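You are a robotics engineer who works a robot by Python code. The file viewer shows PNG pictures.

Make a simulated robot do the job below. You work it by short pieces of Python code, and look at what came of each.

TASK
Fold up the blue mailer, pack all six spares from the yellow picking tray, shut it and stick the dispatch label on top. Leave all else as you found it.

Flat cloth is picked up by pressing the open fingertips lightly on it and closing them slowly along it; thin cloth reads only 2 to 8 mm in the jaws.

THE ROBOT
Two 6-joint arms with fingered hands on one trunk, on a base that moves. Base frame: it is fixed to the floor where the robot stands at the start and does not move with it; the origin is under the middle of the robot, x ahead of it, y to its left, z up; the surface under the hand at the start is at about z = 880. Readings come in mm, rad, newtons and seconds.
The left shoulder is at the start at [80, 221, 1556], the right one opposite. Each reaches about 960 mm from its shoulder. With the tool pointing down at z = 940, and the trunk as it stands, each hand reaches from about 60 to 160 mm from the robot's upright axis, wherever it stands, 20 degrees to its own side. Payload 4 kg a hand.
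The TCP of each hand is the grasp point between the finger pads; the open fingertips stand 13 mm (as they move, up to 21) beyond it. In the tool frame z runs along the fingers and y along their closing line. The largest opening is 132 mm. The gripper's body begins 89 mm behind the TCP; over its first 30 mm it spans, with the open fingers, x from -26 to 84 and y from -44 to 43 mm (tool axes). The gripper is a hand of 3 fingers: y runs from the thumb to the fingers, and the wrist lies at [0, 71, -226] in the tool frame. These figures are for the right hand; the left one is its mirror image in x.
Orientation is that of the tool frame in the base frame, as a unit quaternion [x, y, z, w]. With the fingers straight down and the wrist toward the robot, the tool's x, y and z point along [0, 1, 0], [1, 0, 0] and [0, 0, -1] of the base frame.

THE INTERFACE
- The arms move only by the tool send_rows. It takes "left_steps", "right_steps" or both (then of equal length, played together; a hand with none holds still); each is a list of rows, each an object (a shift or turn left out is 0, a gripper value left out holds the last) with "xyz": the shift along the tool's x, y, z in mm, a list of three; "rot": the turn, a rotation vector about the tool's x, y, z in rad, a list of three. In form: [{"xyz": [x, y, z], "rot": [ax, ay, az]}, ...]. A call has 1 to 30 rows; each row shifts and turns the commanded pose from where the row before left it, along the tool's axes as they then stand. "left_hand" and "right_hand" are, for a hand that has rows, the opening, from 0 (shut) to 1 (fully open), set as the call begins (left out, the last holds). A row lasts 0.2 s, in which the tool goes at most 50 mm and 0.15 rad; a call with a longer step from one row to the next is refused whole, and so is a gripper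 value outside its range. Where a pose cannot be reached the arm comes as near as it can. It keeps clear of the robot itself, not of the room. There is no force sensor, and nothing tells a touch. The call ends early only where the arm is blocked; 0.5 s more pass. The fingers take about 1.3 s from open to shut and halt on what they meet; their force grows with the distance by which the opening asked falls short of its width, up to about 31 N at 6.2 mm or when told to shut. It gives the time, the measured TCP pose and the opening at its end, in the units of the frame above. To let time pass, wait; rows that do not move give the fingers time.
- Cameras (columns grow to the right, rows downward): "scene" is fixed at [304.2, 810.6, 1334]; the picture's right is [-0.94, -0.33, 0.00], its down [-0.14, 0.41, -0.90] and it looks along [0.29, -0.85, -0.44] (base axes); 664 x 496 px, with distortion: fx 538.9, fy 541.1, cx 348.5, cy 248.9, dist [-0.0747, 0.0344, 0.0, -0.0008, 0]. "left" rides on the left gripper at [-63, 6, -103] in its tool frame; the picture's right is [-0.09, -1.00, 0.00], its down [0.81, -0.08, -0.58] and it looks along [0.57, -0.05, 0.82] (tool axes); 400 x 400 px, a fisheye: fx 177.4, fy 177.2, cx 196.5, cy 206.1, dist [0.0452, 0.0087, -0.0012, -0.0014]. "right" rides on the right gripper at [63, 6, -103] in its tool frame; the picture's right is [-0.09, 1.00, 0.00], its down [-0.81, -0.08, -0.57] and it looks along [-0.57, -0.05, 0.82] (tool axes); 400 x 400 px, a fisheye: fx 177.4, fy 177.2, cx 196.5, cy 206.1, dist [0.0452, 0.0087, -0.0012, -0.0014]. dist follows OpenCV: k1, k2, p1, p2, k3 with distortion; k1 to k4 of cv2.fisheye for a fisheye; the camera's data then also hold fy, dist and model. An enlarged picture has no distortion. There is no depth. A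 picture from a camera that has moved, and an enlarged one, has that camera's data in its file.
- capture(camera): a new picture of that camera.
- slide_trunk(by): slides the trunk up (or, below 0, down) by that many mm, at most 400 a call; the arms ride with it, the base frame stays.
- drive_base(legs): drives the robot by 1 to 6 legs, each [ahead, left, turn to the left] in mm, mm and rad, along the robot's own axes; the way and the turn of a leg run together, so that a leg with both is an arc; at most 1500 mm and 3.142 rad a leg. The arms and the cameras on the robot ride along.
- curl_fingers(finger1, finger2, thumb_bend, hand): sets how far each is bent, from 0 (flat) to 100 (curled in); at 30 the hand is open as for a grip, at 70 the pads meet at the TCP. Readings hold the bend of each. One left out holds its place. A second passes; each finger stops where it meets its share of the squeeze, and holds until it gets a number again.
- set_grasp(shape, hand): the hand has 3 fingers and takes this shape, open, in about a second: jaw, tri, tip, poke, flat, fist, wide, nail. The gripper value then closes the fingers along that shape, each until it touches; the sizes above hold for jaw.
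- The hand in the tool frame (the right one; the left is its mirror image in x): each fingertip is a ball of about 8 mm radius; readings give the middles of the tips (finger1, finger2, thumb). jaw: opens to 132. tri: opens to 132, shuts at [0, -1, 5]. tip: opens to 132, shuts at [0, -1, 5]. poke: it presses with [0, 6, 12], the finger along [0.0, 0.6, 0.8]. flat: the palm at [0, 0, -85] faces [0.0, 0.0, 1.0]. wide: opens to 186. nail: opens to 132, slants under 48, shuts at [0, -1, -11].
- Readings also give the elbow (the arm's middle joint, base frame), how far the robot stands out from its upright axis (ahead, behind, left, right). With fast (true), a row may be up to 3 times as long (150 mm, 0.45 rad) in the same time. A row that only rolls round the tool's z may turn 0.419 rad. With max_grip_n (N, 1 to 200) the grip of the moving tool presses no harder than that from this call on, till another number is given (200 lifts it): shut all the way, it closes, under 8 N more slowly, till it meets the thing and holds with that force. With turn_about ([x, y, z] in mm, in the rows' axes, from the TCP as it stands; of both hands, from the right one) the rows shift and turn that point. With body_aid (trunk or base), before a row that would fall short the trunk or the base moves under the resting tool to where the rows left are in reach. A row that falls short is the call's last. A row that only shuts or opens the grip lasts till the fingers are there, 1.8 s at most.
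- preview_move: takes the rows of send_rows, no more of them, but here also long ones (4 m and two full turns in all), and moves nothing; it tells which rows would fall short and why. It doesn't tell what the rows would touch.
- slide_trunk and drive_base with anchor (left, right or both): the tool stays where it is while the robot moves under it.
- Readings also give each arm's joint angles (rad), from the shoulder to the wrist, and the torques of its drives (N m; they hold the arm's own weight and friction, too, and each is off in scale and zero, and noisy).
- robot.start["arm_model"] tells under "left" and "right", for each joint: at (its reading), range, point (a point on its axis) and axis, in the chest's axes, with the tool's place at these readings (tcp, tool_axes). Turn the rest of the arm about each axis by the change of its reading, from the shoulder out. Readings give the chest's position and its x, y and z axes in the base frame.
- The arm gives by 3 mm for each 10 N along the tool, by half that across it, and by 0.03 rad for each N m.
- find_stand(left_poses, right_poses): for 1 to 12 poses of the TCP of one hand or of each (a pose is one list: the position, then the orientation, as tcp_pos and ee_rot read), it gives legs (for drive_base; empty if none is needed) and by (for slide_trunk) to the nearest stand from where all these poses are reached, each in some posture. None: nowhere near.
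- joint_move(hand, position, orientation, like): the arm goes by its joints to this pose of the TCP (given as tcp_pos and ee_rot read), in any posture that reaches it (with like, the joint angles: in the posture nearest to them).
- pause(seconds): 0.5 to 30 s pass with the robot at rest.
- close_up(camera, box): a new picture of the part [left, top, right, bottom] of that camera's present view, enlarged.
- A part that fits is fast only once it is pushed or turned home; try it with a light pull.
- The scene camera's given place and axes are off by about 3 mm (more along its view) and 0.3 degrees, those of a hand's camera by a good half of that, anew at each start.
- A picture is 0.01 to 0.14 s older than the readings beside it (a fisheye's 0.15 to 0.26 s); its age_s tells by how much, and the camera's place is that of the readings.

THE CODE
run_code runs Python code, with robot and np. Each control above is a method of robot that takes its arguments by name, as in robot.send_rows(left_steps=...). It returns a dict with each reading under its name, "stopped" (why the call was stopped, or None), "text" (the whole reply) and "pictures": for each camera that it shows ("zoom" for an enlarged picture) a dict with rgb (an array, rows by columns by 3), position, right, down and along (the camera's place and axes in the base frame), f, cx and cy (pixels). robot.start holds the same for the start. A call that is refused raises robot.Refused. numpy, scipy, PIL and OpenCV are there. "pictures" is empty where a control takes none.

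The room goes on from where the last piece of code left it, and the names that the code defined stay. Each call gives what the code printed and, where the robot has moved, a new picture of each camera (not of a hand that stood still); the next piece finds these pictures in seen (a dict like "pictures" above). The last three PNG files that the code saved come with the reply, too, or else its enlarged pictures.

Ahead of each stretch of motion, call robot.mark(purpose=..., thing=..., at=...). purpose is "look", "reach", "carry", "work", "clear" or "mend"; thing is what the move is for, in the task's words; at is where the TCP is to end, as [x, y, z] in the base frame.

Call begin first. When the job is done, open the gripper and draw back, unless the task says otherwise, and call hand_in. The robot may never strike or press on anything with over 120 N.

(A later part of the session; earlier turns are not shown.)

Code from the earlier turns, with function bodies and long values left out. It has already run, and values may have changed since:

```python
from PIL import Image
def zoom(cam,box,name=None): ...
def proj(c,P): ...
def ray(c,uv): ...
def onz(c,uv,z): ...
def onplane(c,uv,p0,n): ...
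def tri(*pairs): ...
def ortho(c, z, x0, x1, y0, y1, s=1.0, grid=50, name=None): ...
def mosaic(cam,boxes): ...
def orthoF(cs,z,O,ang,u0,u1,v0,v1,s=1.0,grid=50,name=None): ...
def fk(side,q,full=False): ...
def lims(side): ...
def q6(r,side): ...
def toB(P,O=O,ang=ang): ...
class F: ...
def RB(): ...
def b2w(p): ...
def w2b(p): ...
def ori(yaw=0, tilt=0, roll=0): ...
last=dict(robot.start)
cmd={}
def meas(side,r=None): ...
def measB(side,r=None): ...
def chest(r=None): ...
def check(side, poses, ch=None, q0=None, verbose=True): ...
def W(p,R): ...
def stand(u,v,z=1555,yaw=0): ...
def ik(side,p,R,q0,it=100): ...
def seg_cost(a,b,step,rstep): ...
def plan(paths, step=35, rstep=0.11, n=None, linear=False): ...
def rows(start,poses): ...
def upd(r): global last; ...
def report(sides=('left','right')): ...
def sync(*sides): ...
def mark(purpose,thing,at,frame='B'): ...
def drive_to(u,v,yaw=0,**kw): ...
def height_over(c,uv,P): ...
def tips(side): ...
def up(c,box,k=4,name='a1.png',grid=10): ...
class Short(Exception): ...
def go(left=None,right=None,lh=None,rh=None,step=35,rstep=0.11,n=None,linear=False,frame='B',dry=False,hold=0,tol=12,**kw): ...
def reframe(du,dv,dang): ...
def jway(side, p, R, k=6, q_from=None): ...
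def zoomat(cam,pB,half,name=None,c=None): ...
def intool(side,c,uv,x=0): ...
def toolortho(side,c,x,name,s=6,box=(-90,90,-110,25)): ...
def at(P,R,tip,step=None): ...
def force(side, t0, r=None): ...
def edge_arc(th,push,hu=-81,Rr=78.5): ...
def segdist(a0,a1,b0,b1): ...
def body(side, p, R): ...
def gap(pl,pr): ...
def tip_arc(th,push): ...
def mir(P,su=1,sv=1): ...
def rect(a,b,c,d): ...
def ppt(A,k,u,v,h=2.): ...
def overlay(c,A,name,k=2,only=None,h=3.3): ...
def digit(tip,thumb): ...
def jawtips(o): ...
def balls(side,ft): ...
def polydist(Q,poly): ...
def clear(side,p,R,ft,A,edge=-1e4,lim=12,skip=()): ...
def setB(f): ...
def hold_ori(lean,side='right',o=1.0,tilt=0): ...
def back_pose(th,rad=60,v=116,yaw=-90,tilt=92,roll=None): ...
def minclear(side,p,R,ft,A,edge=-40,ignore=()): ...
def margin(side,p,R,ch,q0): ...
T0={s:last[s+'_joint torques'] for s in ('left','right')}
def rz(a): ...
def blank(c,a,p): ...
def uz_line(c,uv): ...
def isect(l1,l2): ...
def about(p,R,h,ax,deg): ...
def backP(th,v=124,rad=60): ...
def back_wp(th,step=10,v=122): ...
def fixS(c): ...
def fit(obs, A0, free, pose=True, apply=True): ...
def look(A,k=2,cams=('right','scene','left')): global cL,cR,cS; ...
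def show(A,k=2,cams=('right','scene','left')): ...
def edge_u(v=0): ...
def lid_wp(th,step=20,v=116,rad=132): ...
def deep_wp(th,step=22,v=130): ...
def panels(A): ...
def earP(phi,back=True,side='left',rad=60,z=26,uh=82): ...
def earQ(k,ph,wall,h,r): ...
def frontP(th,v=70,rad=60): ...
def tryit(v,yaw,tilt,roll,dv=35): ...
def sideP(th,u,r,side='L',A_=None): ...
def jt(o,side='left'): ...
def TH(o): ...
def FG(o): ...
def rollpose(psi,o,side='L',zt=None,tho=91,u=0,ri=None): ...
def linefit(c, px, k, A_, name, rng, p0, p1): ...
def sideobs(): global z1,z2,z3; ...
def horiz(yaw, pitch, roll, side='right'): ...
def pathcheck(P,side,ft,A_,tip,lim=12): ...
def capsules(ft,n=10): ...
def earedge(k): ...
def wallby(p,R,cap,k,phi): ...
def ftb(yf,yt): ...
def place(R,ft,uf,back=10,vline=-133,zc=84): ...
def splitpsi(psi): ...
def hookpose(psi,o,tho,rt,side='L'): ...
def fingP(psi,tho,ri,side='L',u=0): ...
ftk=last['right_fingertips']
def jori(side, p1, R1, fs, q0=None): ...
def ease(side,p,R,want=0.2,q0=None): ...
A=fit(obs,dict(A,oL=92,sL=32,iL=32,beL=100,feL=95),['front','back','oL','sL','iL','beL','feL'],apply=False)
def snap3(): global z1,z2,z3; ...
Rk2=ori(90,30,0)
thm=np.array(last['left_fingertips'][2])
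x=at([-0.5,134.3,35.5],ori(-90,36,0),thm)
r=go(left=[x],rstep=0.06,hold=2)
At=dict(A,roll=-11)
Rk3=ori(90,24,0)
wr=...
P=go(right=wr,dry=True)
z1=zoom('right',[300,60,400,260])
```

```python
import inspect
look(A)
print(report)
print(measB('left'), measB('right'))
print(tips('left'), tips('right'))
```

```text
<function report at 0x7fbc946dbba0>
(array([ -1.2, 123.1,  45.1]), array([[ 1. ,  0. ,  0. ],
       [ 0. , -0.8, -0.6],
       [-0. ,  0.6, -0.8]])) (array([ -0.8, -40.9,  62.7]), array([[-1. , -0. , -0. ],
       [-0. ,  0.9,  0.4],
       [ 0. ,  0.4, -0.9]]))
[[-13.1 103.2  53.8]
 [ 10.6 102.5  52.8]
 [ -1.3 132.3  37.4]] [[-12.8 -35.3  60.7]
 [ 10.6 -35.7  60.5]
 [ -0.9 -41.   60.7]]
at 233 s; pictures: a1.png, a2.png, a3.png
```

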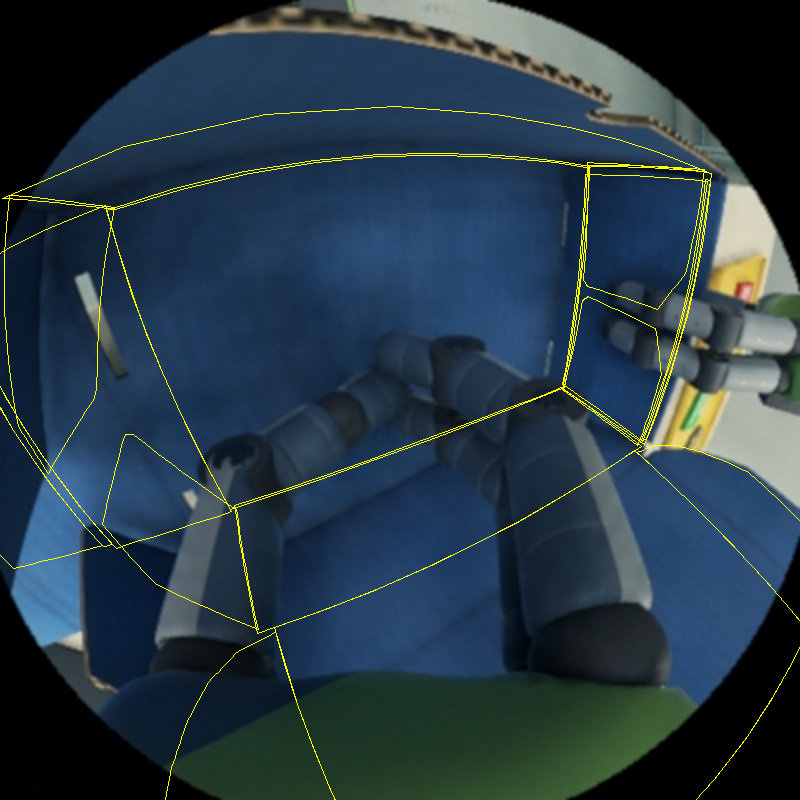

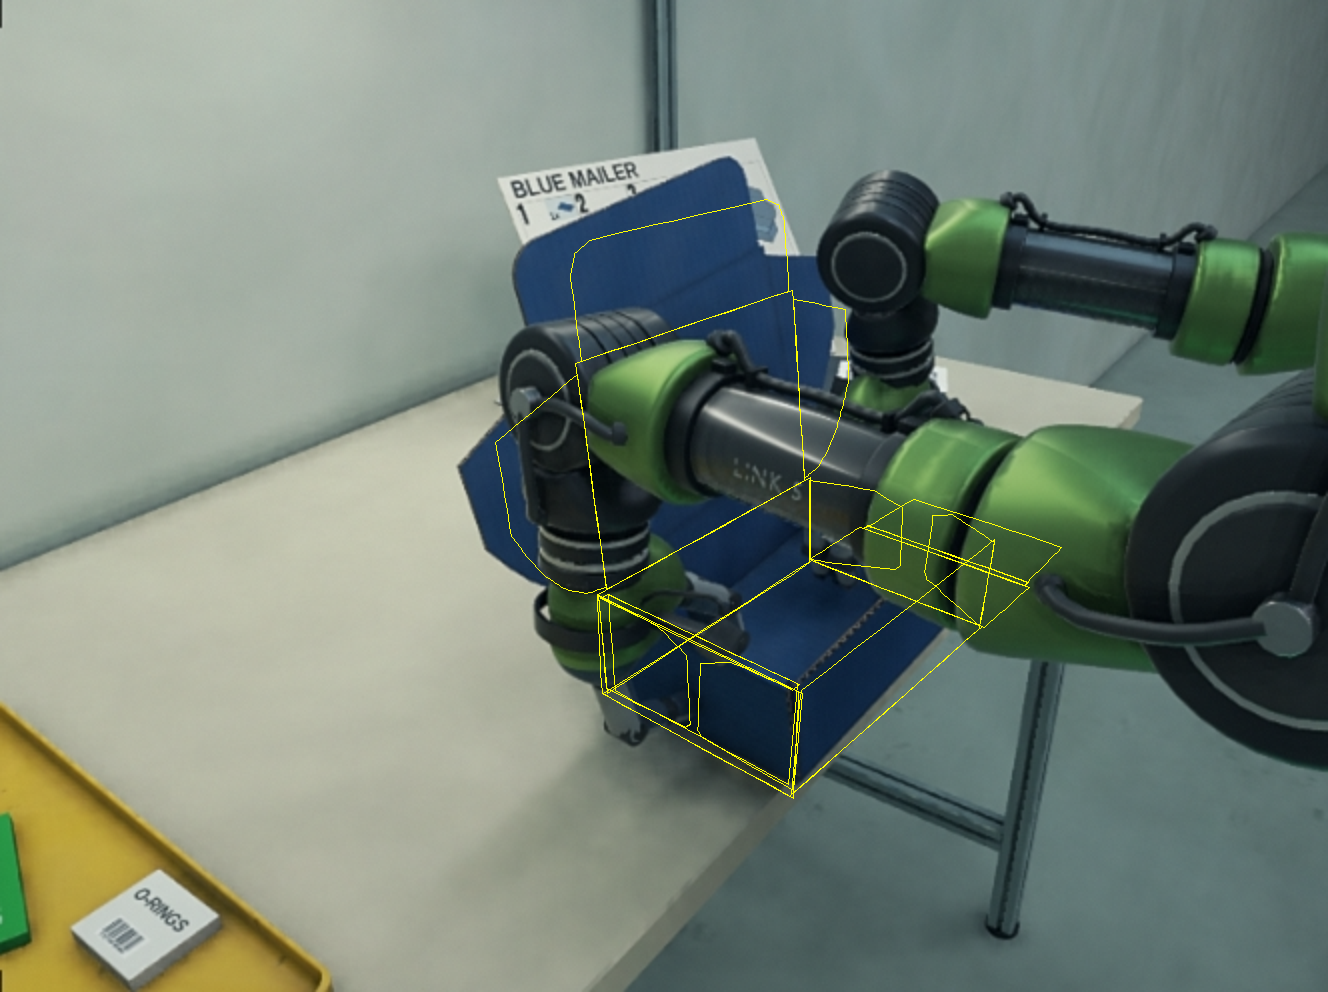

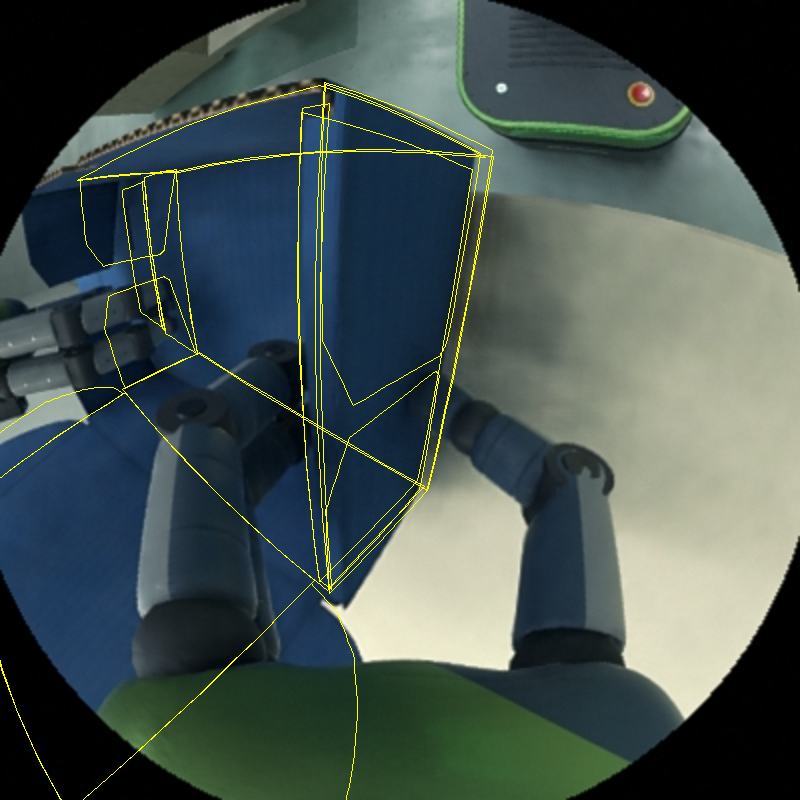

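```python
print(w2b(cmd['right'][0]), ftk, T0.keys())
mark('work','blue mailer base, held down to lock the left wall',(0,-42,4))
r=go(right=[((0,-42,20),Rk3),((0,-42,5),Rk3)],step=8,hold=1,tol=16)
print(r['text'][:600])
print(force('right',T0['right']), tips('left'),tips('right'))
look(A)
```

```text
[  0. -42.  62.] [[12.3, 5.3, 4.9], [-12.0, 5.1, 4.7], [-0.4, -1.5, 2.1]] dict_keys(['left', 'right'])
right margin 0.27 (joint 4, row 0) err 0.000 maxstep 0.03 end [-0.28, 0.09, 1.4, -0.26, -1.59, -1.19]
rows 9
  right B [ -1.  -42.1  15.6] err [-1.  -0.1 10.6] rot [ 0.3 -0.   0.4] grip 0.0 bend [71.0, 71.0, 71.0] t 235.6
time: 235.6
left_tcp_pos: [495.8, 275.6, 921.8]
left_ee_rot: [0.936, -0.177, -0.058, 0.299]
left_grip_width: 20.4
left_shape: jaw
left_bend: [65.0, 65.0, 66.0]
left_fingertips: [[-11.7, 16.6, 4.2], [12.6, 17.2, 4.1], [0.0, -11.9, 0.9]]
left_joint angles: [-0.154, 0.101, 0.0, 1.468, -0.079, -1.576, -1.504]
left_joint torques: [-2.1, 16.96, -2.62, 10.95, 1.64, -0.09, 0.19]
left_elbow: [213.3, 489.4, 1184.6]
right_tcp_pos: [436.4, 121.3, 895.6]
right_ee_rot: [0.179, 0.961, 0.207, 0.039]
right_grip_width: 0.0
right_shape: jaw
right_bend: [71.0, 71.0, 71.0]
right_fingertips: [[11.6, 6.1, 3.5], [-12
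[-2.8 -2.8 29.1] [[-13.9 107.3  48. ]
 [ 10.4 106.9  48.4]
 [ -2.3 132.5  34.2]] [[-12.7 -35.1  14.9]
 [ 10.9 -36.1  13.6]
 [ -1.  -42.   14.4]]
at 236 s; pictures: scene, right, left, a1.png, a2.png, a3.png
```

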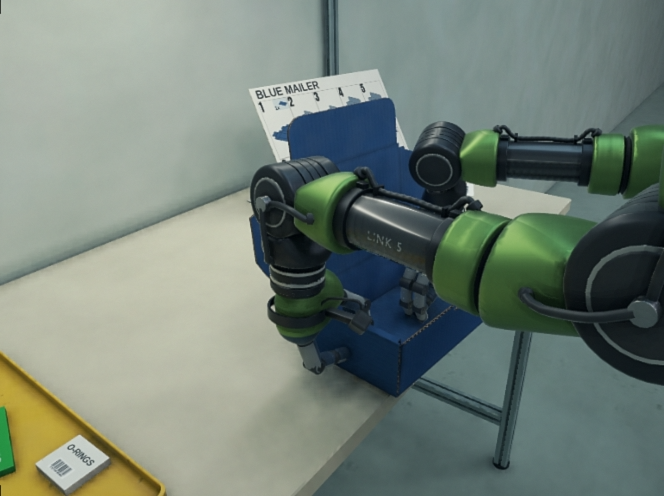

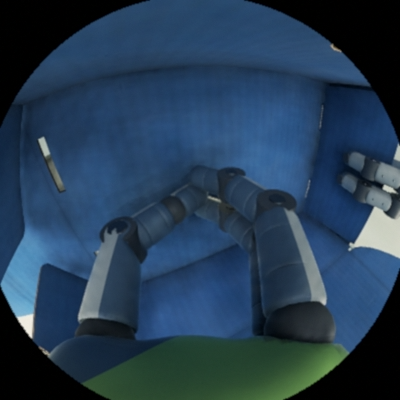

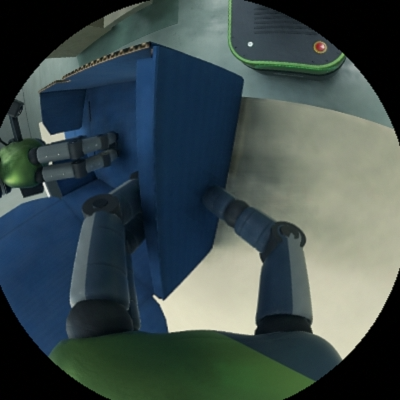

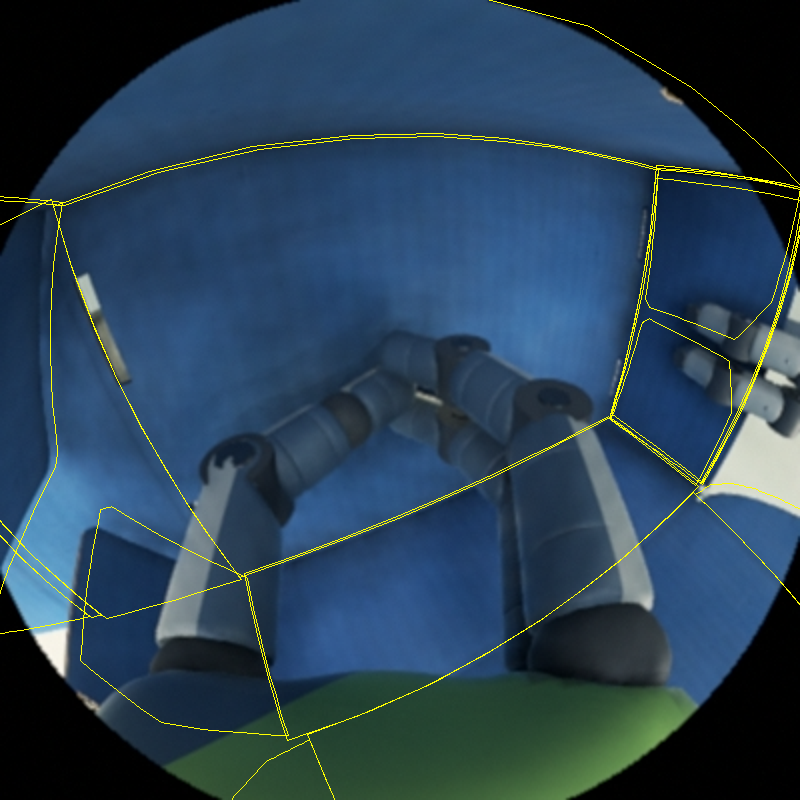

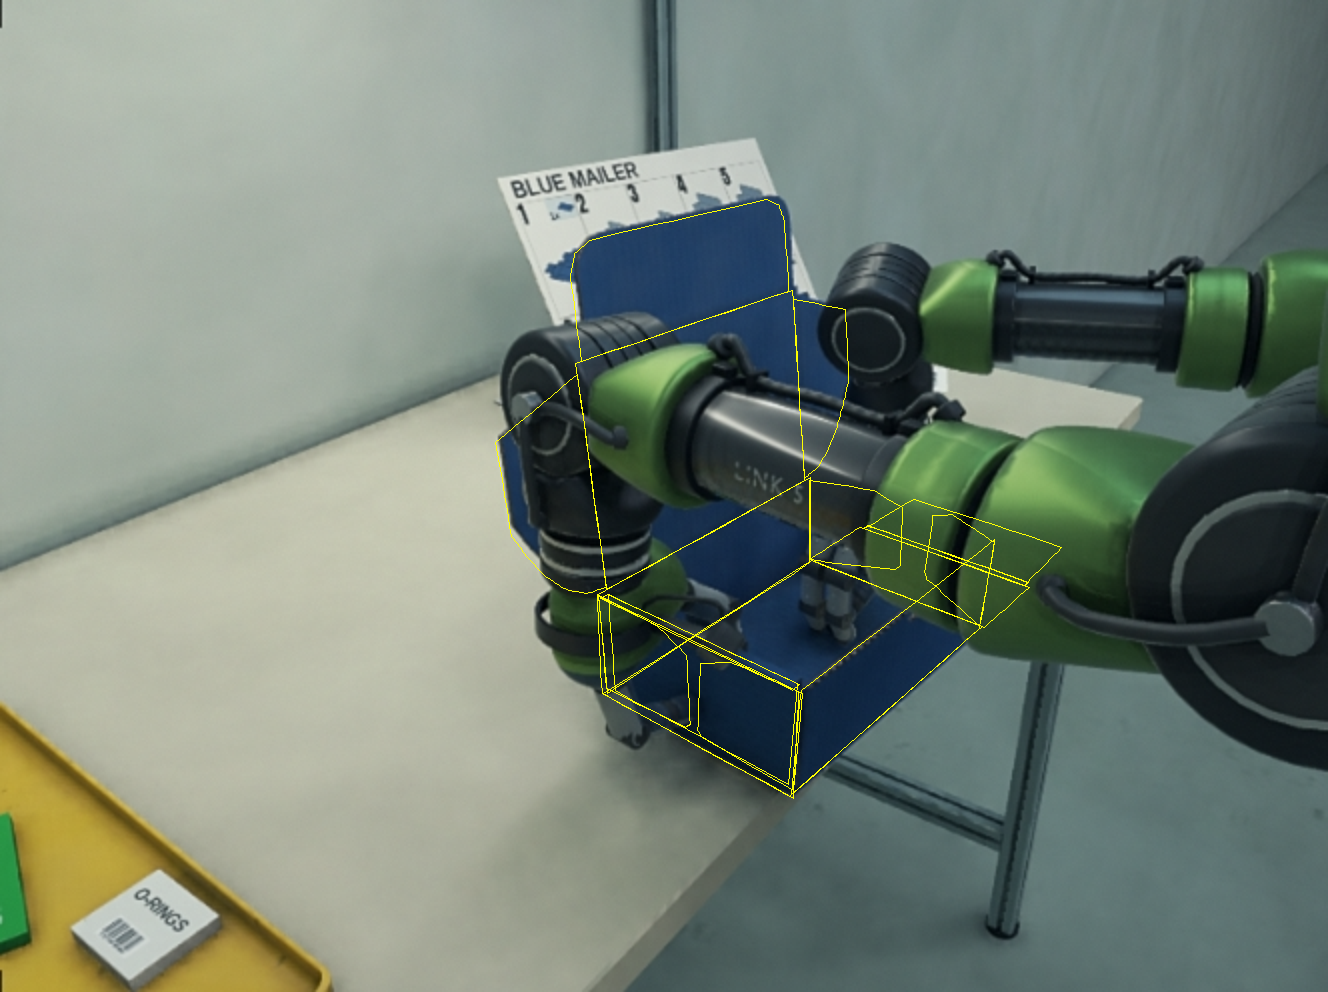

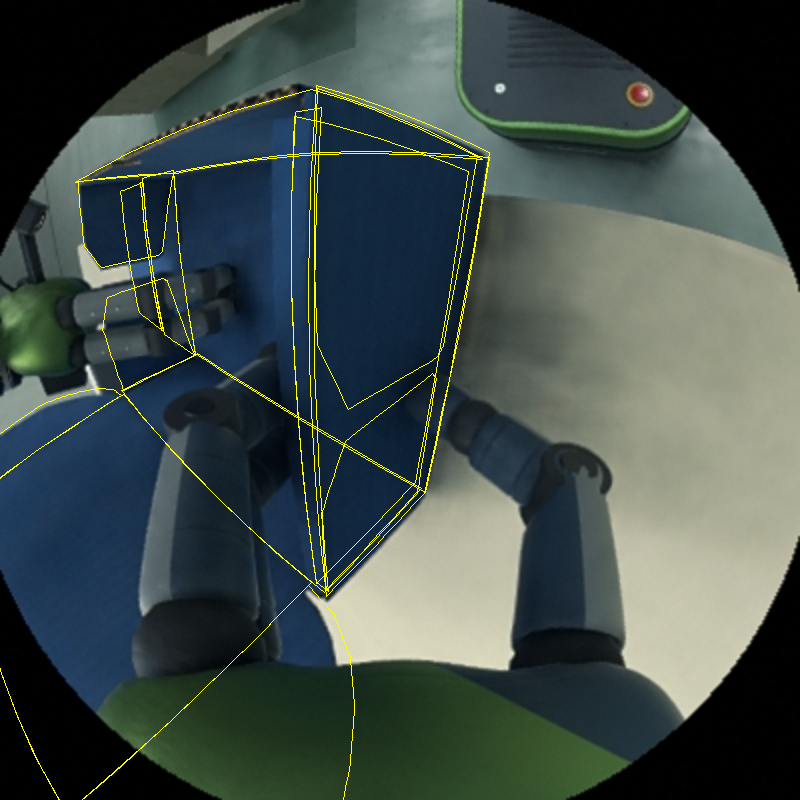

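```python
print(r['text'][-900:])
z1=zoom('right',[280,70,400,250],'z1.png')
z2=zoom('left',[110,30,260,180],'z2.png')
z3=zoom('scene',[280,280,460,415],'z3.png')
```

```text
1.9, 0.9]]
left_joint angles: [-0.154, 0.101, 0.0, 1.468, -0.079, -1.576, -1.504]
left_joint torques: [-2.1, 16.96, -2.62, 10.95, 1.64, -0.09, 0.19]
left_elbow: [213.3, 489.4, 1184.6]
right_tcp_pos: [436.4, 121.3, 895.6]
right_ee_rot: [0.179, 0.961, 0.207, 0.039]
right_grip_width: 0.0
right_shape: jaw
right_bend: [71.0, 71.0, 71.0]
right_fingertips: [[11.6, 6.1, 3.5], [-12.0, 4.5, 4.2], [0.0, -0.4, 1.1]]
right_joint angles: [-0.278, 0.073, 0.0, 1.445, -0.255, -1.614, -1.21]
right_joint torques: [0.55, 0.93, -1.81, -0.48, -0.64, 0.21, 0.41]
right_elbow: [85.4, 95.3, 1183.9]
right joints allow a turn about the tool's z of: [4.363, -1.571]
trunk travel left (down, up): [-808.0, 32.0]
robot x, y, heading: [4.8, 332.3, -0.291]
stands out: [538.0, 290.0, 303.0, 309.0]
chest position: [6.3, 332.9, 1555.5]
chest axes: [[0.9593, -0.2825, -0.0008], [0.2825, 0.9593, -0.0005], [0.0009, 0.0002, 1.0]]
at 236 s; pictures: z1.png, z2.png, z3.png
```

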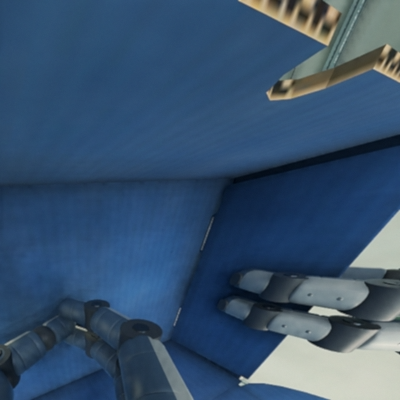

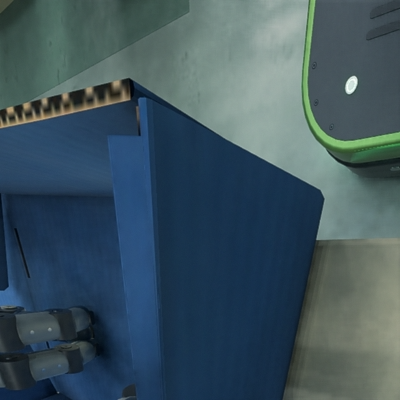

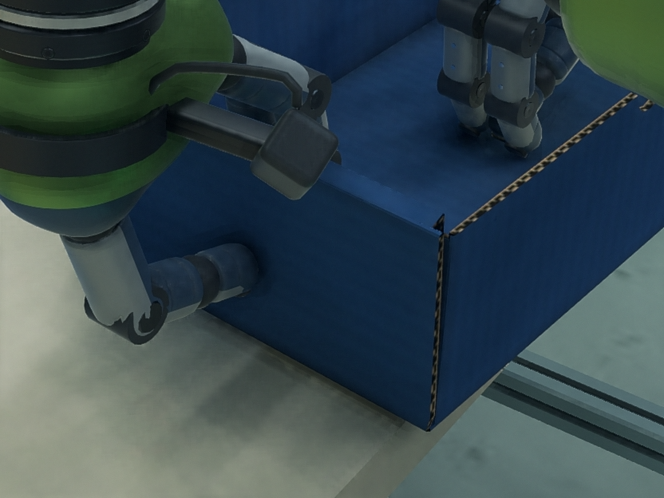

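```python
z1=zoom('right',[300,90,345,135],'z1.png')
z2=zoom('right',[288,165,333,210],'z2.png')
z3=zoom('right',[10,125,85,200],'z3.png')
for c,n in ((z1,'z1'),(z2,'z2')):
    print(type(c), c.keys() if hasattr(c,'keys') else '')
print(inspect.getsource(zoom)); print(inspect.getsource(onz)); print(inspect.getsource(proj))
```

```text
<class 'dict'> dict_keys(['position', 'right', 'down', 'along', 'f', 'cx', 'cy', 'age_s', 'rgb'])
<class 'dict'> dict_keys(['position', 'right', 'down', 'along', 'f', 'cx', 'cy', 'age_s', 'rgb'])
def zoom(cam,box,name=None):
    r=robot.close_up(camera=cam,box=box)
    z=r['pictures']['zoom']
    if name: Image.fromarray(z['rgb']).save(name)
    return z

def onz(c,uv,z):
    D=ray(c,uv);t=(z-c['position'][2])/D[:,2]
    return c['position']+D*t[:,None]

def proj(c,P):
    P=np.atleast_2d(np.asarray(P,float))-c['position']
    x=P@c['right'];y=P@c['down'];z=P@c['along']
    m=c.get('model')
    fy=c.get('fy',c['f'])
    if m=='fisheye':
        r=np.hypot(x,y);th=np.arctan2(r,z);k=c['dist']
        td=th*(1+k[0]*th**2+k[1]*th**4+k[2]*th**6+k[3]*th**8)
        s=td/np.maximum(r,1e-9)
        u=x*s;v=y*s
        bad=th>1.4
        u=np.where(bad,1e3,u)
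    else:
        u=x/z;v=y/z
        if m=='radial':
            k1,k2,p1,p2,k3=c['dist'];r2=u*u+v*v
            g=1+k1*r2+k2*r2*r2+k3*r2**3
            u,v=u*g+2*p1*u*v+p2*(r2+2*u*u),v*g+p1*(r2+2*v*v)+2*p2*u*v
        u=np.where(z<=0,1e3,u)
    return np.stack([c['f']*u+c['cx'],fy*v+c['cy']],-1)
at 236 s; pictures: z1.png, z2.png, z3.png
```

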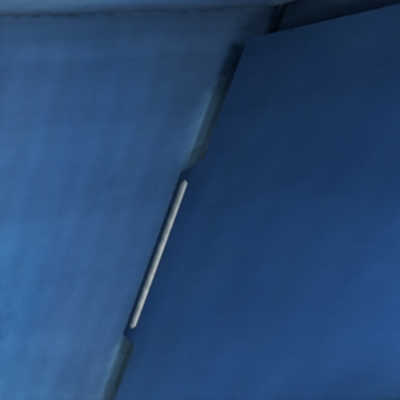

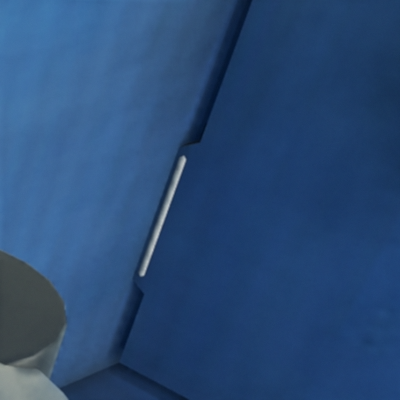

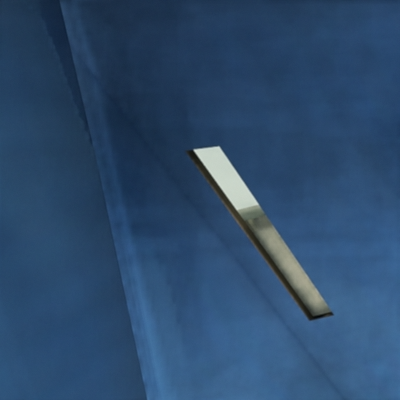

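```python
def onB(c,uv,z):
    return np.array([w2b(p) for p in onz(c,np.array(uv,float),b2w((0,0,z))[2])])
for z in (1.5,3,4.5):
    print(z,'tab1',onB(z1,[[184,182],[133,325]],z),'tab2',onB(z2,[[183,157],[142,273]],z))
print('right slot',onB(z3,[[188,149],[219,146],[333,314],[310,320]],3))
print('wall foot',onB(z1,[[245,42],[203,160]],6), onB(z2,[[200,143],[250,0],[143,292],[120,362]],6))
print(w2b(z1['position']))
```

```text
1.5 tab1 [[-56.5 120.1   1.5]
 [-30.3 120.5   1.5]] tab2 [[ 35.6 120.8   1.5]
 [ 61.9 121.3   1.5]]
3 tab1 [[-56.6 117.3   3. ]
 [-30.7 117.7   3. ]] tab2 [[ 34.2 118.    3. ]
 [ 60.2 118.5   3. ]]
4.5 tab1 [[-56.7 114.6   4.5]
 [-31.2 114.9   4.5]] tab2 [[ 32.8 115.2   4.5]
 [ 58.4 115.7   4.5]]
right slot [[ -60.1 -126.3    3. ]
 [ -60.1 -122.     3. ]
 [ -25.8 -121.9    3. ]
 [ -25.7 -126.4    3. ]]
wall foot [[-77.2 114.9   6. ]
 [-60.  115.4   6. ]] [[ 29.7 116.1   6. ]
 [  3.2 115.2   6. ]
 [ 62.1 115.6   6. ]
 [ 80.2 116.7   6. ]]
[-62.6 -79.4 109.4]
at 236 s; pictures: none, as the robot has not moved
```

```python
report(); print(w2b(cmd['left'][0]))
mark('work','left inner wall of the blue mailer, tabs down into the slots',(-2,121,33))
r=go(left=[((-2,121.5,38),ori(-90,26,0)),((-2,121,32),ori(-90,18,0))],step=3,rstep=0.06,hold=1,tol=16)
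print(r['text'][:200], r['stopped'])
print(force('left',T0['left']), tips('left'))
z1=zoom('right',[300,90,345,135],'z1.png')
z2=zoom('right',[288,165,333,210],'z2.png')
z3=zoom('left',[120,35,190,105],'z3.png')
```

```text
left B [ -2.2 123.3  41.8] err [-2.1 -0.9 -2.7] rot [0.5 0.2 0. ] grip 20.4 bend [65.0, 65.0, 66.0] t 235.6
  right B [ -1.  -42.1  15.6] err [-1.  -0.1 10.6] rot [ 0.3 -0.   0.4] grip 0.0 bend [71.0, 71.0, 71.0] t 235.6
[ -0.1 124.1  44.5]
left margin 0.36 (joint 4, row 5) err 0.000 maxstep 0.05 end [-0.32, 0.14, 1.41, -0.37, -1.65, -1.35]
rows 7
  left B [ -2.7 123.2  38. ] err [-0.7  2.2  6. ] rot [ 0.1 -0.1  0.3] grip 15.5 bend [69.0, 69.0, 68.0] t 238.0
time: 238.0
left_tcp_pos: [495.4, 275.7, 918.0]
left_ee_rot: [0.971, -0.182, -0.028, 0.153]
left_grip_width: 15.5
left_shape: jaw
left_bend: [69.0, 69.0, 68.0]
left_fingertips: [[-11.9, 12.1, 2.9], [1 None
[-0.9  7.8  6.9] [[-14.5 110.8  38.9]
 [  9.5 111.8  39.7]
 [ -2.8 131.4  33.7]]
at 238 s; pictures: scene, left, z1.png, z2.png, z3.png
```

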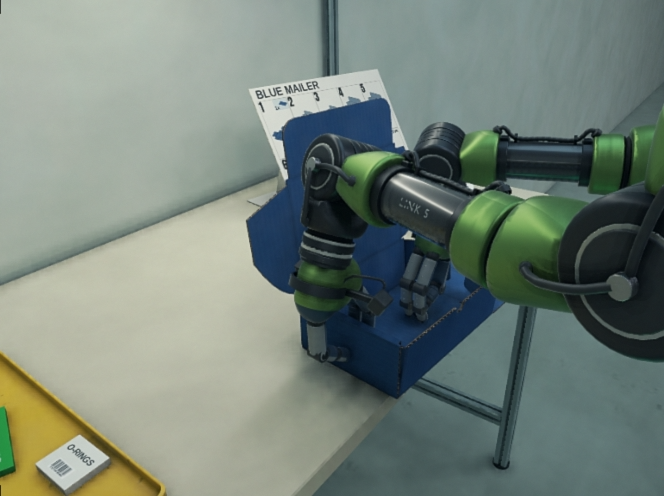

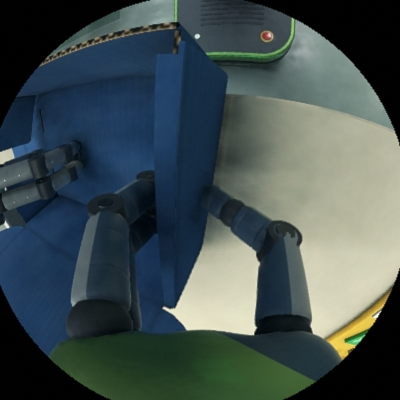

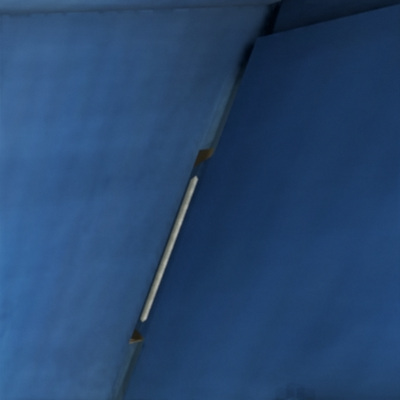

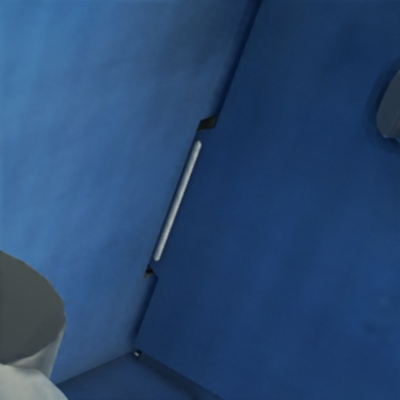

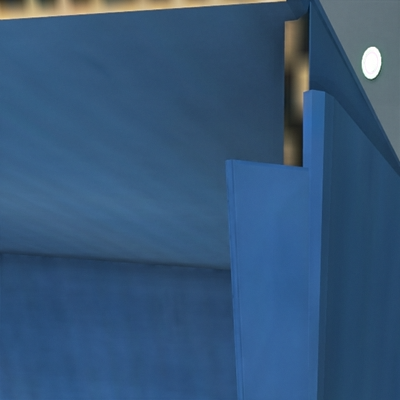

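```python
print(r['text'])
print([k for k in r.keys()])
for z in (0,1.5,3,4.5):
    print(z,'tab1',onB(z1,[[194,180],[144,319]],z),'tab2',onB(z2,[[198,144],[157,258]],z))
print('slot1',onB(z1,[[199,151],[130,343]],3),'slot2',onB(z2,[[201,121],[145,276]],3))
for z in (3,4.5,6): print('wall foot',z,onB(z1,[[256,38],[214,153]],z), onB(z2,[[216,128],[262,0],[157,277],[138,355]],z))
```

```text
time: 238.0
left_tcp_pos: [495.4, 275.7, 918.0]
left_ee_rot: [0.971, -0.182, -0.028, 0.153]
left_grip_width: 15.5
left_shape: jaw
left_bend: [69.0, 69.0, 68.0]
left_fingertips: [[-11.9, 12.1, 2.9], [12.1, 11.4, 1.9], [-0.1, -9.1, 1.6]]
left_joint angles: [-0.321, 0.129, 0.0, 1.452, -0.375, -1.667, -1.354]
left_joint torques: [-6.76, 11.31, -2.68, 5.84, 2.6, 0.41, 0.31]
left_elbow: [215.2, 471.0, 1189.2]
right_tcp_pos: [436.8, 119.6, 893.4]
right_ee_rot: [0.181, 0.961, 0.207, 0.04]
right_grip_width: 0.0
right_shape: jaw
right_bend: [71.0, 71.0, 71.0]
right_fingertips: [[11.9, 4.9, 3.2], [-12.0, 4.5, 4.2], [0.0, -0.4, 1.1]]
right_joint angles: [-0.276, 0.077, 0.0, 1.44, -0.257, -1.611, -1.21]
right_joint torques: [-1.1, 2.63, -1.14, 1.08, 0.31, 0.02, 0.08]
right_elbow: [83.9, 97.6, 1184.3]
left joints allow a turn about the tool's z of: [1.571, -0.698]
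trunk travel left (down, up): [-808.0, 32.0]
robot x, y, heading: [4.8, 332.3, -0.291]
stands out: [538.0, 290.0, 313.0, 308.0]
chest position: [5.4, 333.7, 1556.3]
chest axes: [[0.9594, -0.2822, 0.0001], [0.2822, 0.9594, -0.001], [0.0002, 0.001, 1.0]]
['stopped', 'text', 'time', 'left_tcp_pos', 'left_ee_rot', 'left_grip_width', 'left_shape', 'left_bend', 'left_fingertips', 'left_joint angles', 'left_joint torques', 'left_elbow', 'right_tcp_pos', 'right_ee_rot', 'right_grip_width', 'right_shape', 'right_bend', 'right_fingertips', 'right_joint angles', 'right_joint torques', 'right_elbow', "left joints allow a turn about the tool's z of", 'trunk travel left (down, up)', 'robot x, y, heading', 'stands out', 'chest position', 'chest axes', 'pictures']
0 tab1 [[-57.5 122.2   0. ]
 [-31.9 122.8   0. ]] tab2 [[ 32.9 123.3   0. ]
 [ 58.6 123.8   0. ]]
1.5 tab1 [[-57.6 119.4   1.5]
 [-32.3 120.    1.5]] tab2 [[ 31.6 120.5   1.5]
 [ 56.9 121.    1.5]]
3 tab1 [[-57.6 116.6   3. ]
 [-32.8 117.2   3. ]] tab2 [[ 30.3 117.7   3. ]
 [ 55.2 118.2   3. ]]
4.5 tab1 [[-57.7 113.8   4.5]
 [-33.2 114.4   4.5]] tab2 [[ 28.9 114.8   4.5]
 [ 53.5 115.4   4.5]]
slot1 [[-62.4 114.7   3. ]
 [-28.2 115.3   3. ]] slot2 [[ 25.2 115.9   3. ]
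 [ 58.9 116.4   3. ]]
wall foot 3 [[-78.6 119.5   3. ]
 [-61.8 120.    3. ]] [[ 28.  121.4   3. ]
 [  4.1 120.6   3. ]
 [ 60.5 120.6   3. ]
 [ 81.9 124.5   3. ]]
wall foot 4.5 [[-78.4 116.7   4.5]
 [-61.8 117.1   4.5]] [[ 26.7 118.5   4.5]
 [  3.1 117.8   4.5]
 [ 58.8 117.8   4.5]
 [ 79.8 121.6   4.5]]
wall foot 6 [[-78.2 113.8   6. ]
 [-61.8 114.3   6. ]] [[ 25.4 115.7   6. ]
 [  2.1 114.9   6. ]
 [ 57.  114.9   6. ]
 [ 77.7 118.7   6. ]]
at 238 s; pictures: none, as the robot has not moved
```

```python
s1=zoom('scene',[365,320,440,376],'z1.png')
s2=zoom('left',[135,15,215,95],'z2.png')
s3=zoom('left',[135,250,215,330],'z3.png')
```

```text
at 238 s; pictures: z1.png, z2.png, z3.png
```

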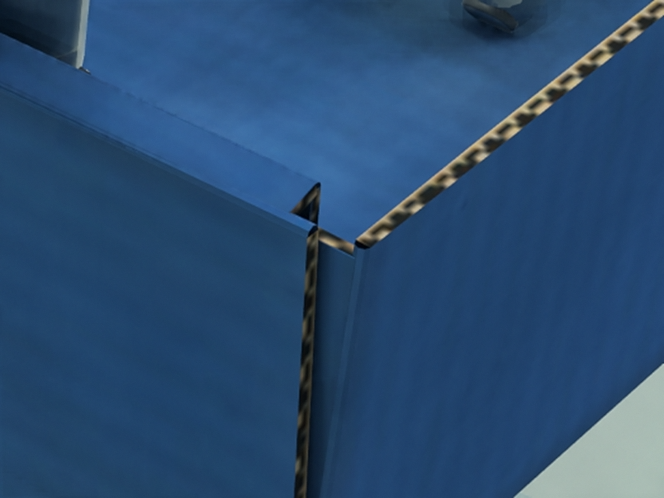

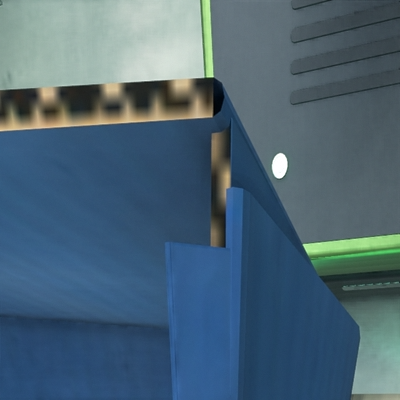

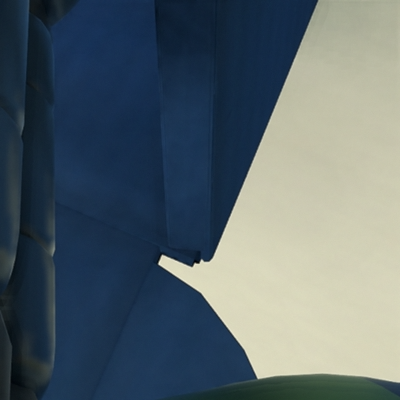

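```python
def triB(*obs):
    o=tri(*[(fixS(c),p) for c,p in obs]) if False else None
    M=np.zeros((3,3));b=np.zeros(3);L=[]
    for c,p in obs:
        c=fixS(c);d=ray(c,np.array(p,float))[0];d=d/np.linalg.norm(d);Q=np.eye(3)-np.outer(d,d);M+=Q;b+=Q@c['position'];L.append((Q,c['position']))
    X=np.linalg.solve(M,b)
    return w2b(X),[round(float(np.linalg.norm(Q@(X-p))),1) for Q,p in L]
print('inner',triB((s1,(319,183)),(s2,(165,241))))
print('outer',triB((s1,(313,229)),(s2,(232,188))))
print('front wall corner',triB((s1,(357,243)),(s2,(215,80))))
print('ear top',triB((s1,(352,249)),(s2,(221,130))))
```

```text
inner (array([-78.4, 115.3,  80.9]), [0.4, 0.4])
outer (array([-82.7, 122.7,  79.5]), [0.4, 0.4])
front wall corner (array([-89.1, 121.2,  79.7]), [0.0, 0.0])
ear top (array([-87.4, 120.2,  77.1]), [0.4, 0.4])
at 238 s; pictures: none, as the robot has not moved
```

```python
Rp=ori(90,55,0); thk=np.array([0,-0.4,1.1])
wp=[((-8,-30,45),ori(90,30,0),25),((-40,45,92),ori(90,48,0),30),at((-57,108,103),Rp,thk,25),at((-57,118,96),Rp,thk,10)]
P=go(right=wp,dry=True)
mark('work','top of the left wall of the blue mailer, pressed down',(-57,118,89))
T0['right']=None
r=go(right=wp)
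T0['right']=r['right_joint torques']
print(tips('right'),tips('left'))
look(A)
```

```text
right margin 0.35 (joint 4, row 2) err 0.000 maxstep 0.09 end [-0.43, -0.01, 1.64, 0.23, -1.5, -1.05]
rows 9 every row is in reach
right fingertips at the last pose, as now bent (base frame): [[433.0, 301.0, 980.0], [455.0, 292.0, 980.0], [442.0, 292.0, 978.0]]
right margin 0.35 (joint 4, row 2) err 0.000 maxstep 0.09 end [-0.43, -0.01, 1.64, 0.23, -1.5, -1.05]
rows 9
  right B [-59.4 118.4  97.5] err [-2.4  1.1  0.5] rot [-0.1  0.2  0. ] grip 0.0 bend [71.0, 71.0, 70.0] t 240.4
[[-71.3 123.8  99.7]
 [-47.4 124.4  98.7]
 [-59.3 119.5  95. ]] [[-13.6 104.5  38.1]
 [ 10.9 104.7  38.7]
 [ -0.6 125.5  34. ]]
at 240 s; pictures: scene, right, left, a1.png, a2.png, a3.png
```

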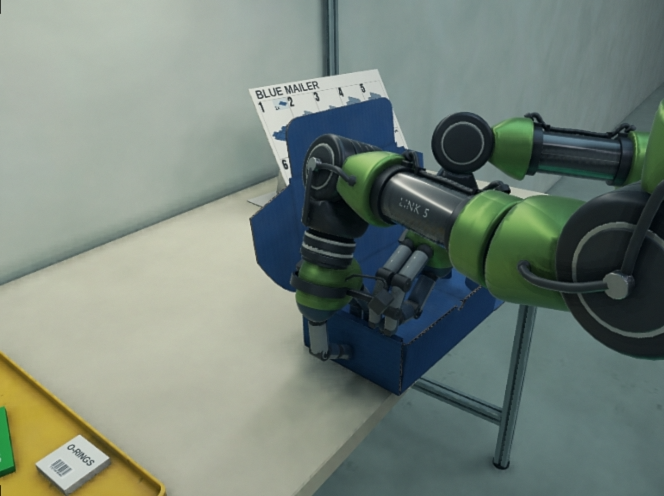

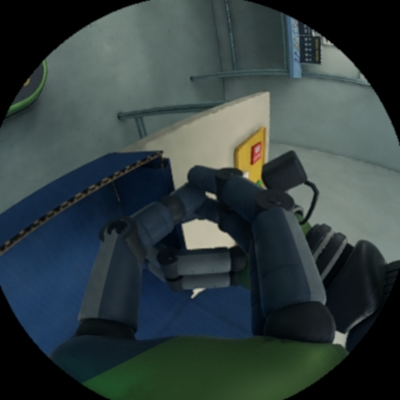

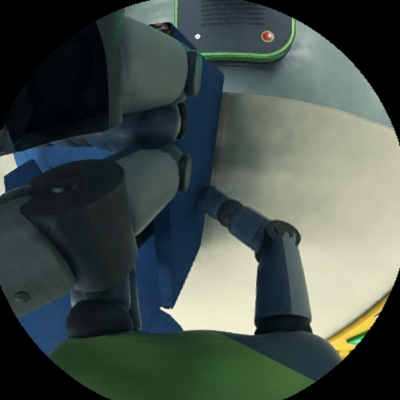

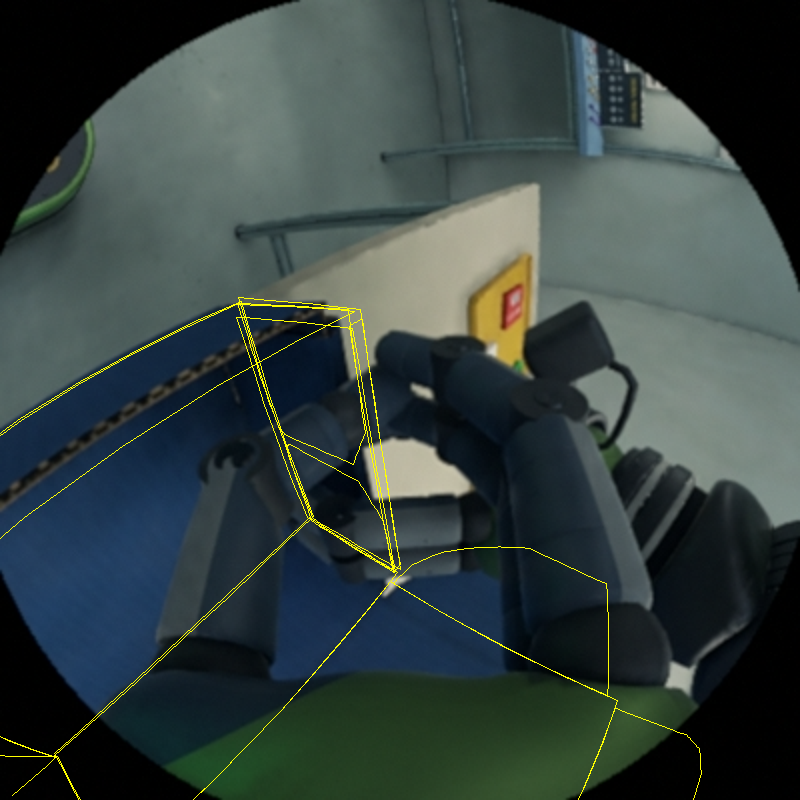

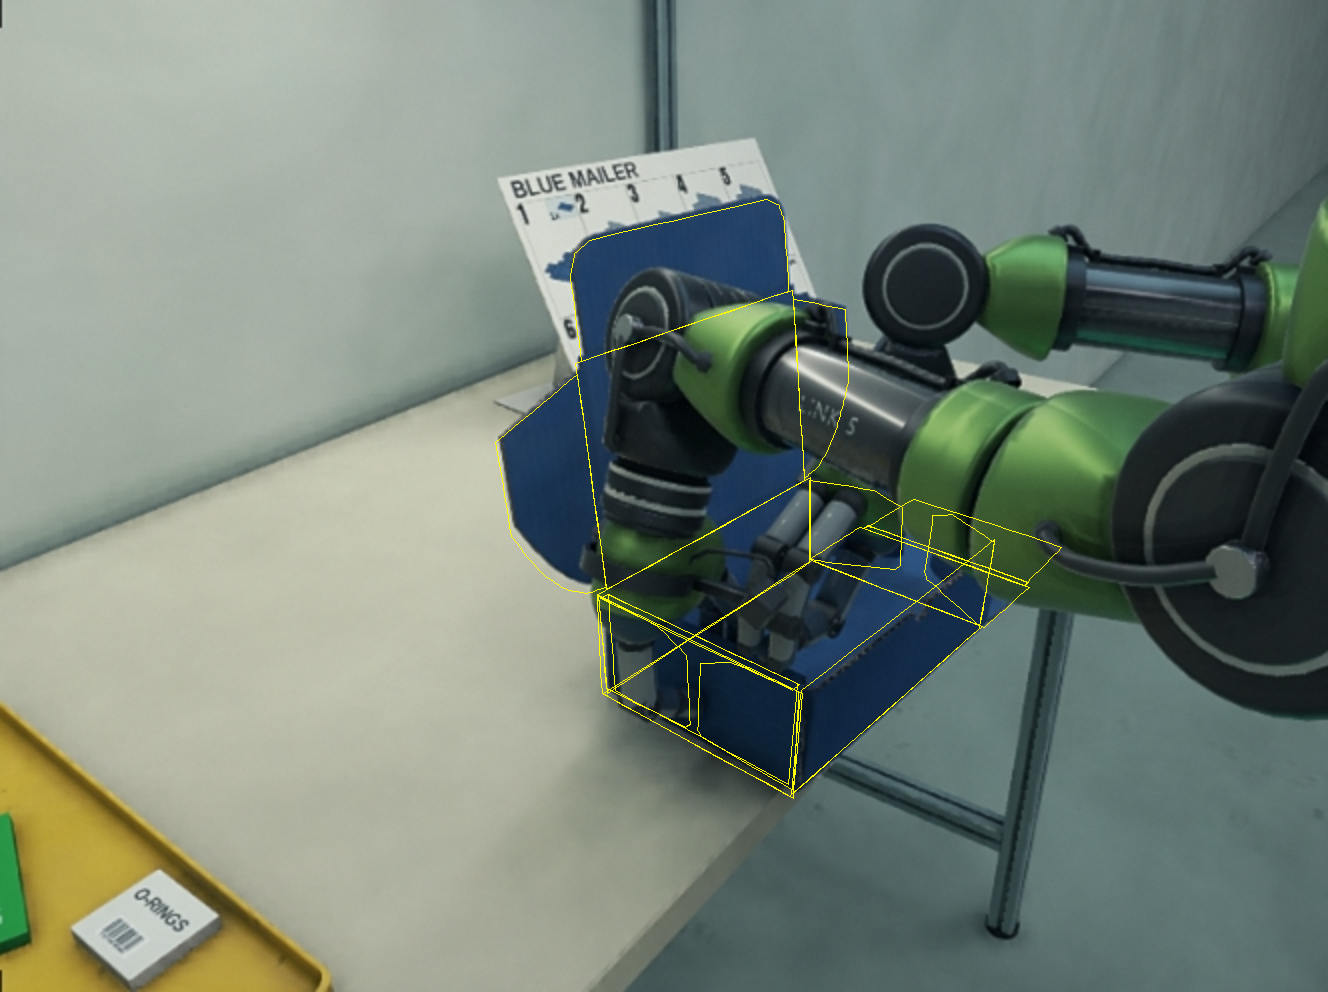

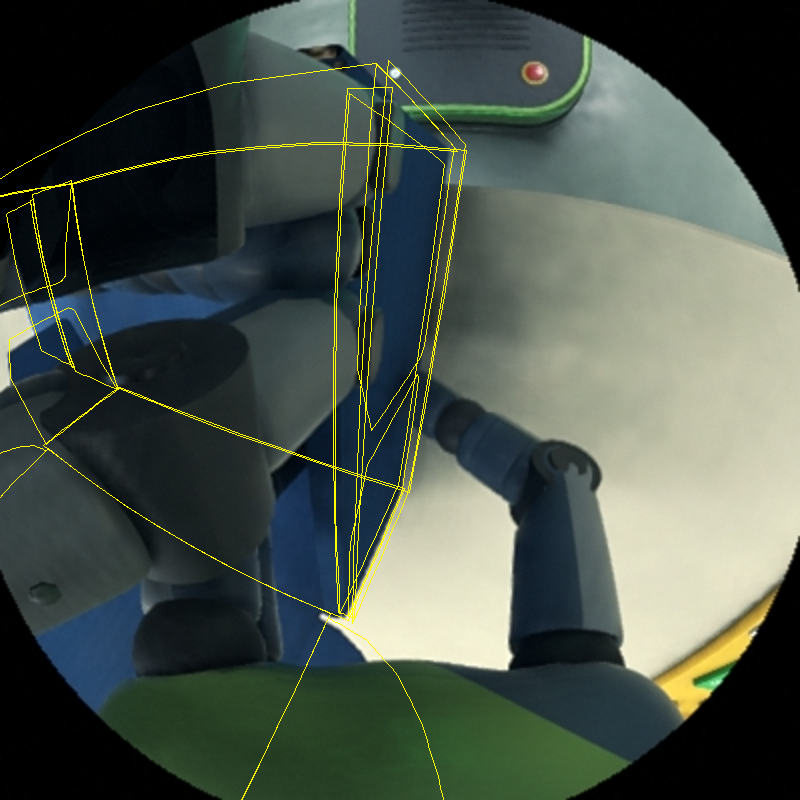

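```python
r=go(right=[at((-55,111,90),Rp,thk,6),at((-55,111,80),Rp,thk,4)],hold=1,tol=16)
print(force('right',T0['right']),tips('right'),tips('left'))
s1=zoom('scene',[365,320,440,376],'z1.png')
s2=zoom('right',[100,160,220,280],'z2.png')
```

```text
right margin 0.51 (joint 4, row 0) err 0.000 maxstep 0.01 end [-0.42, -0.01, 1.6, 0.23, -1.46, -1.07]
rows 6
  right B [-56.1 110.4  87.7] err [-1.1  0.1  6.7] rot [0.3 0.  0. ] grip 0.0 bend [71.0, 71.0, 73.0] t 241.9
[-3.9 -8.4 21.9] [[-68.1 118.3  90. ]
 [-43.9 118.1  89.3]
 [-55.7 111.6  91.4]] [[-13.6 104.4  38.1]
 [ 10.9 104.7  38.7]
 [ -0.7 125.4  34. ]]
at 242 s; pictures: scene, right, z1.png, z2.png
```

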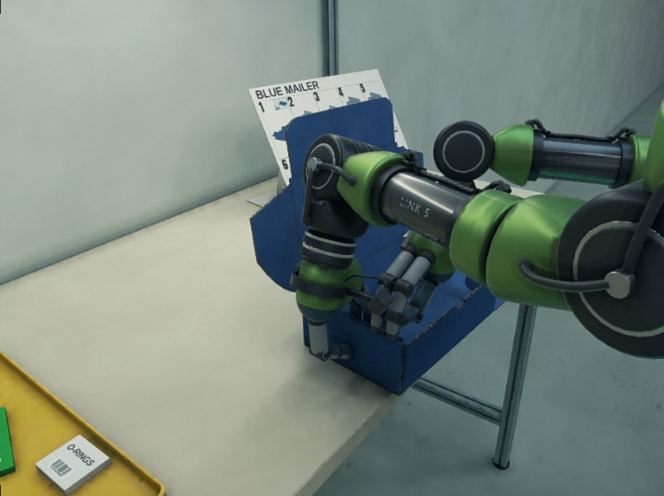

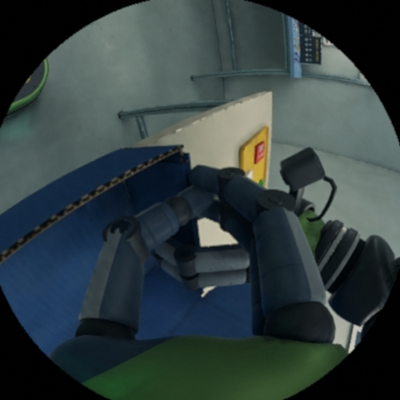

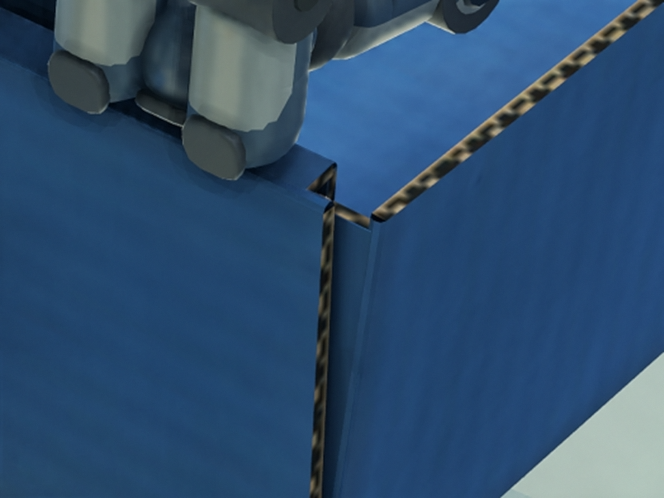

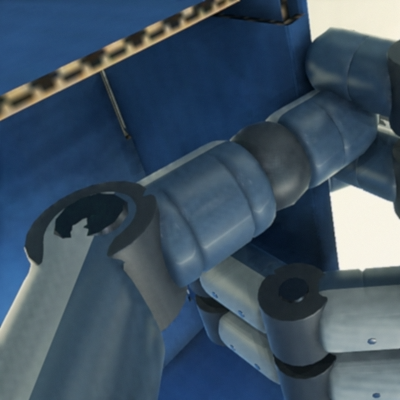

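```python
s3=zoom('right',[120,175,155,210],'z3.png')
for dz in (0,1.4):
    print(dz,proj(fixS(s1),[b2w((-78.4,115.3-6,79.5+dz)),b2w((-82.7,122.7-6,79.5))]))
```

```text
0 [[342.5 172.9]
 [336.7 210. ]]
1.4 [[342.9 164.3]
 [336.7 210. ]]
at 242 s; pictures: z3.png
```

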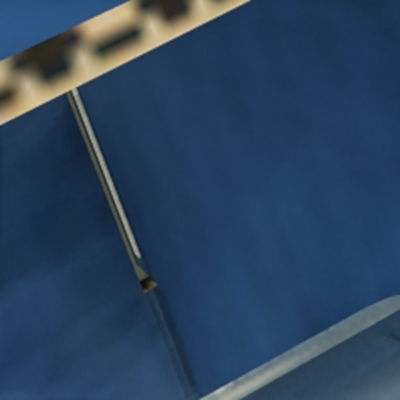

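```python
r=go(right=[at((-55,109,88),Rp,thk,8),at((-55,104,87),Rp,thk,5),at((-55,104,76),Rp,thk,4)],hold=1,tol=16)
print(force('right',T0['right']),tips('right'),tips('left'))
s1=zoom('scene',[365,320,440,376],'z1.png')
s2=zoom('right',[100,160,220,280],'z2.png')
s3=zoom('right',[125,175,160,210],'z3.png')
```

```text
right margin 0.52 (joint 4, row 1) err 0.000 maxstep 0.02 end [-0.4, -0.02, 1.59, 0.23, -1.45, -1.1]
rows 6
  right B [-55.1 101.6  83.7] err [-0.1 -1.7  6.7] rot [ 0.6 -0.  -0. ] grip 0.0 bend [70.0, 70.0, 72.0] t 243.3
[-1.9 -9.6 26.2] [[-68.3 110.   87.7]
 [-42.6 110.2  88.1]
 [-54.9 103.6  86.5]] [[-13.8 104.4  37.8]
 [ 10.7 104.6  38.5]
 [ -0.8 125.4  33.8]]
at 244 s; pictures: scene, right, z1.png, z2.png, z3.png
```

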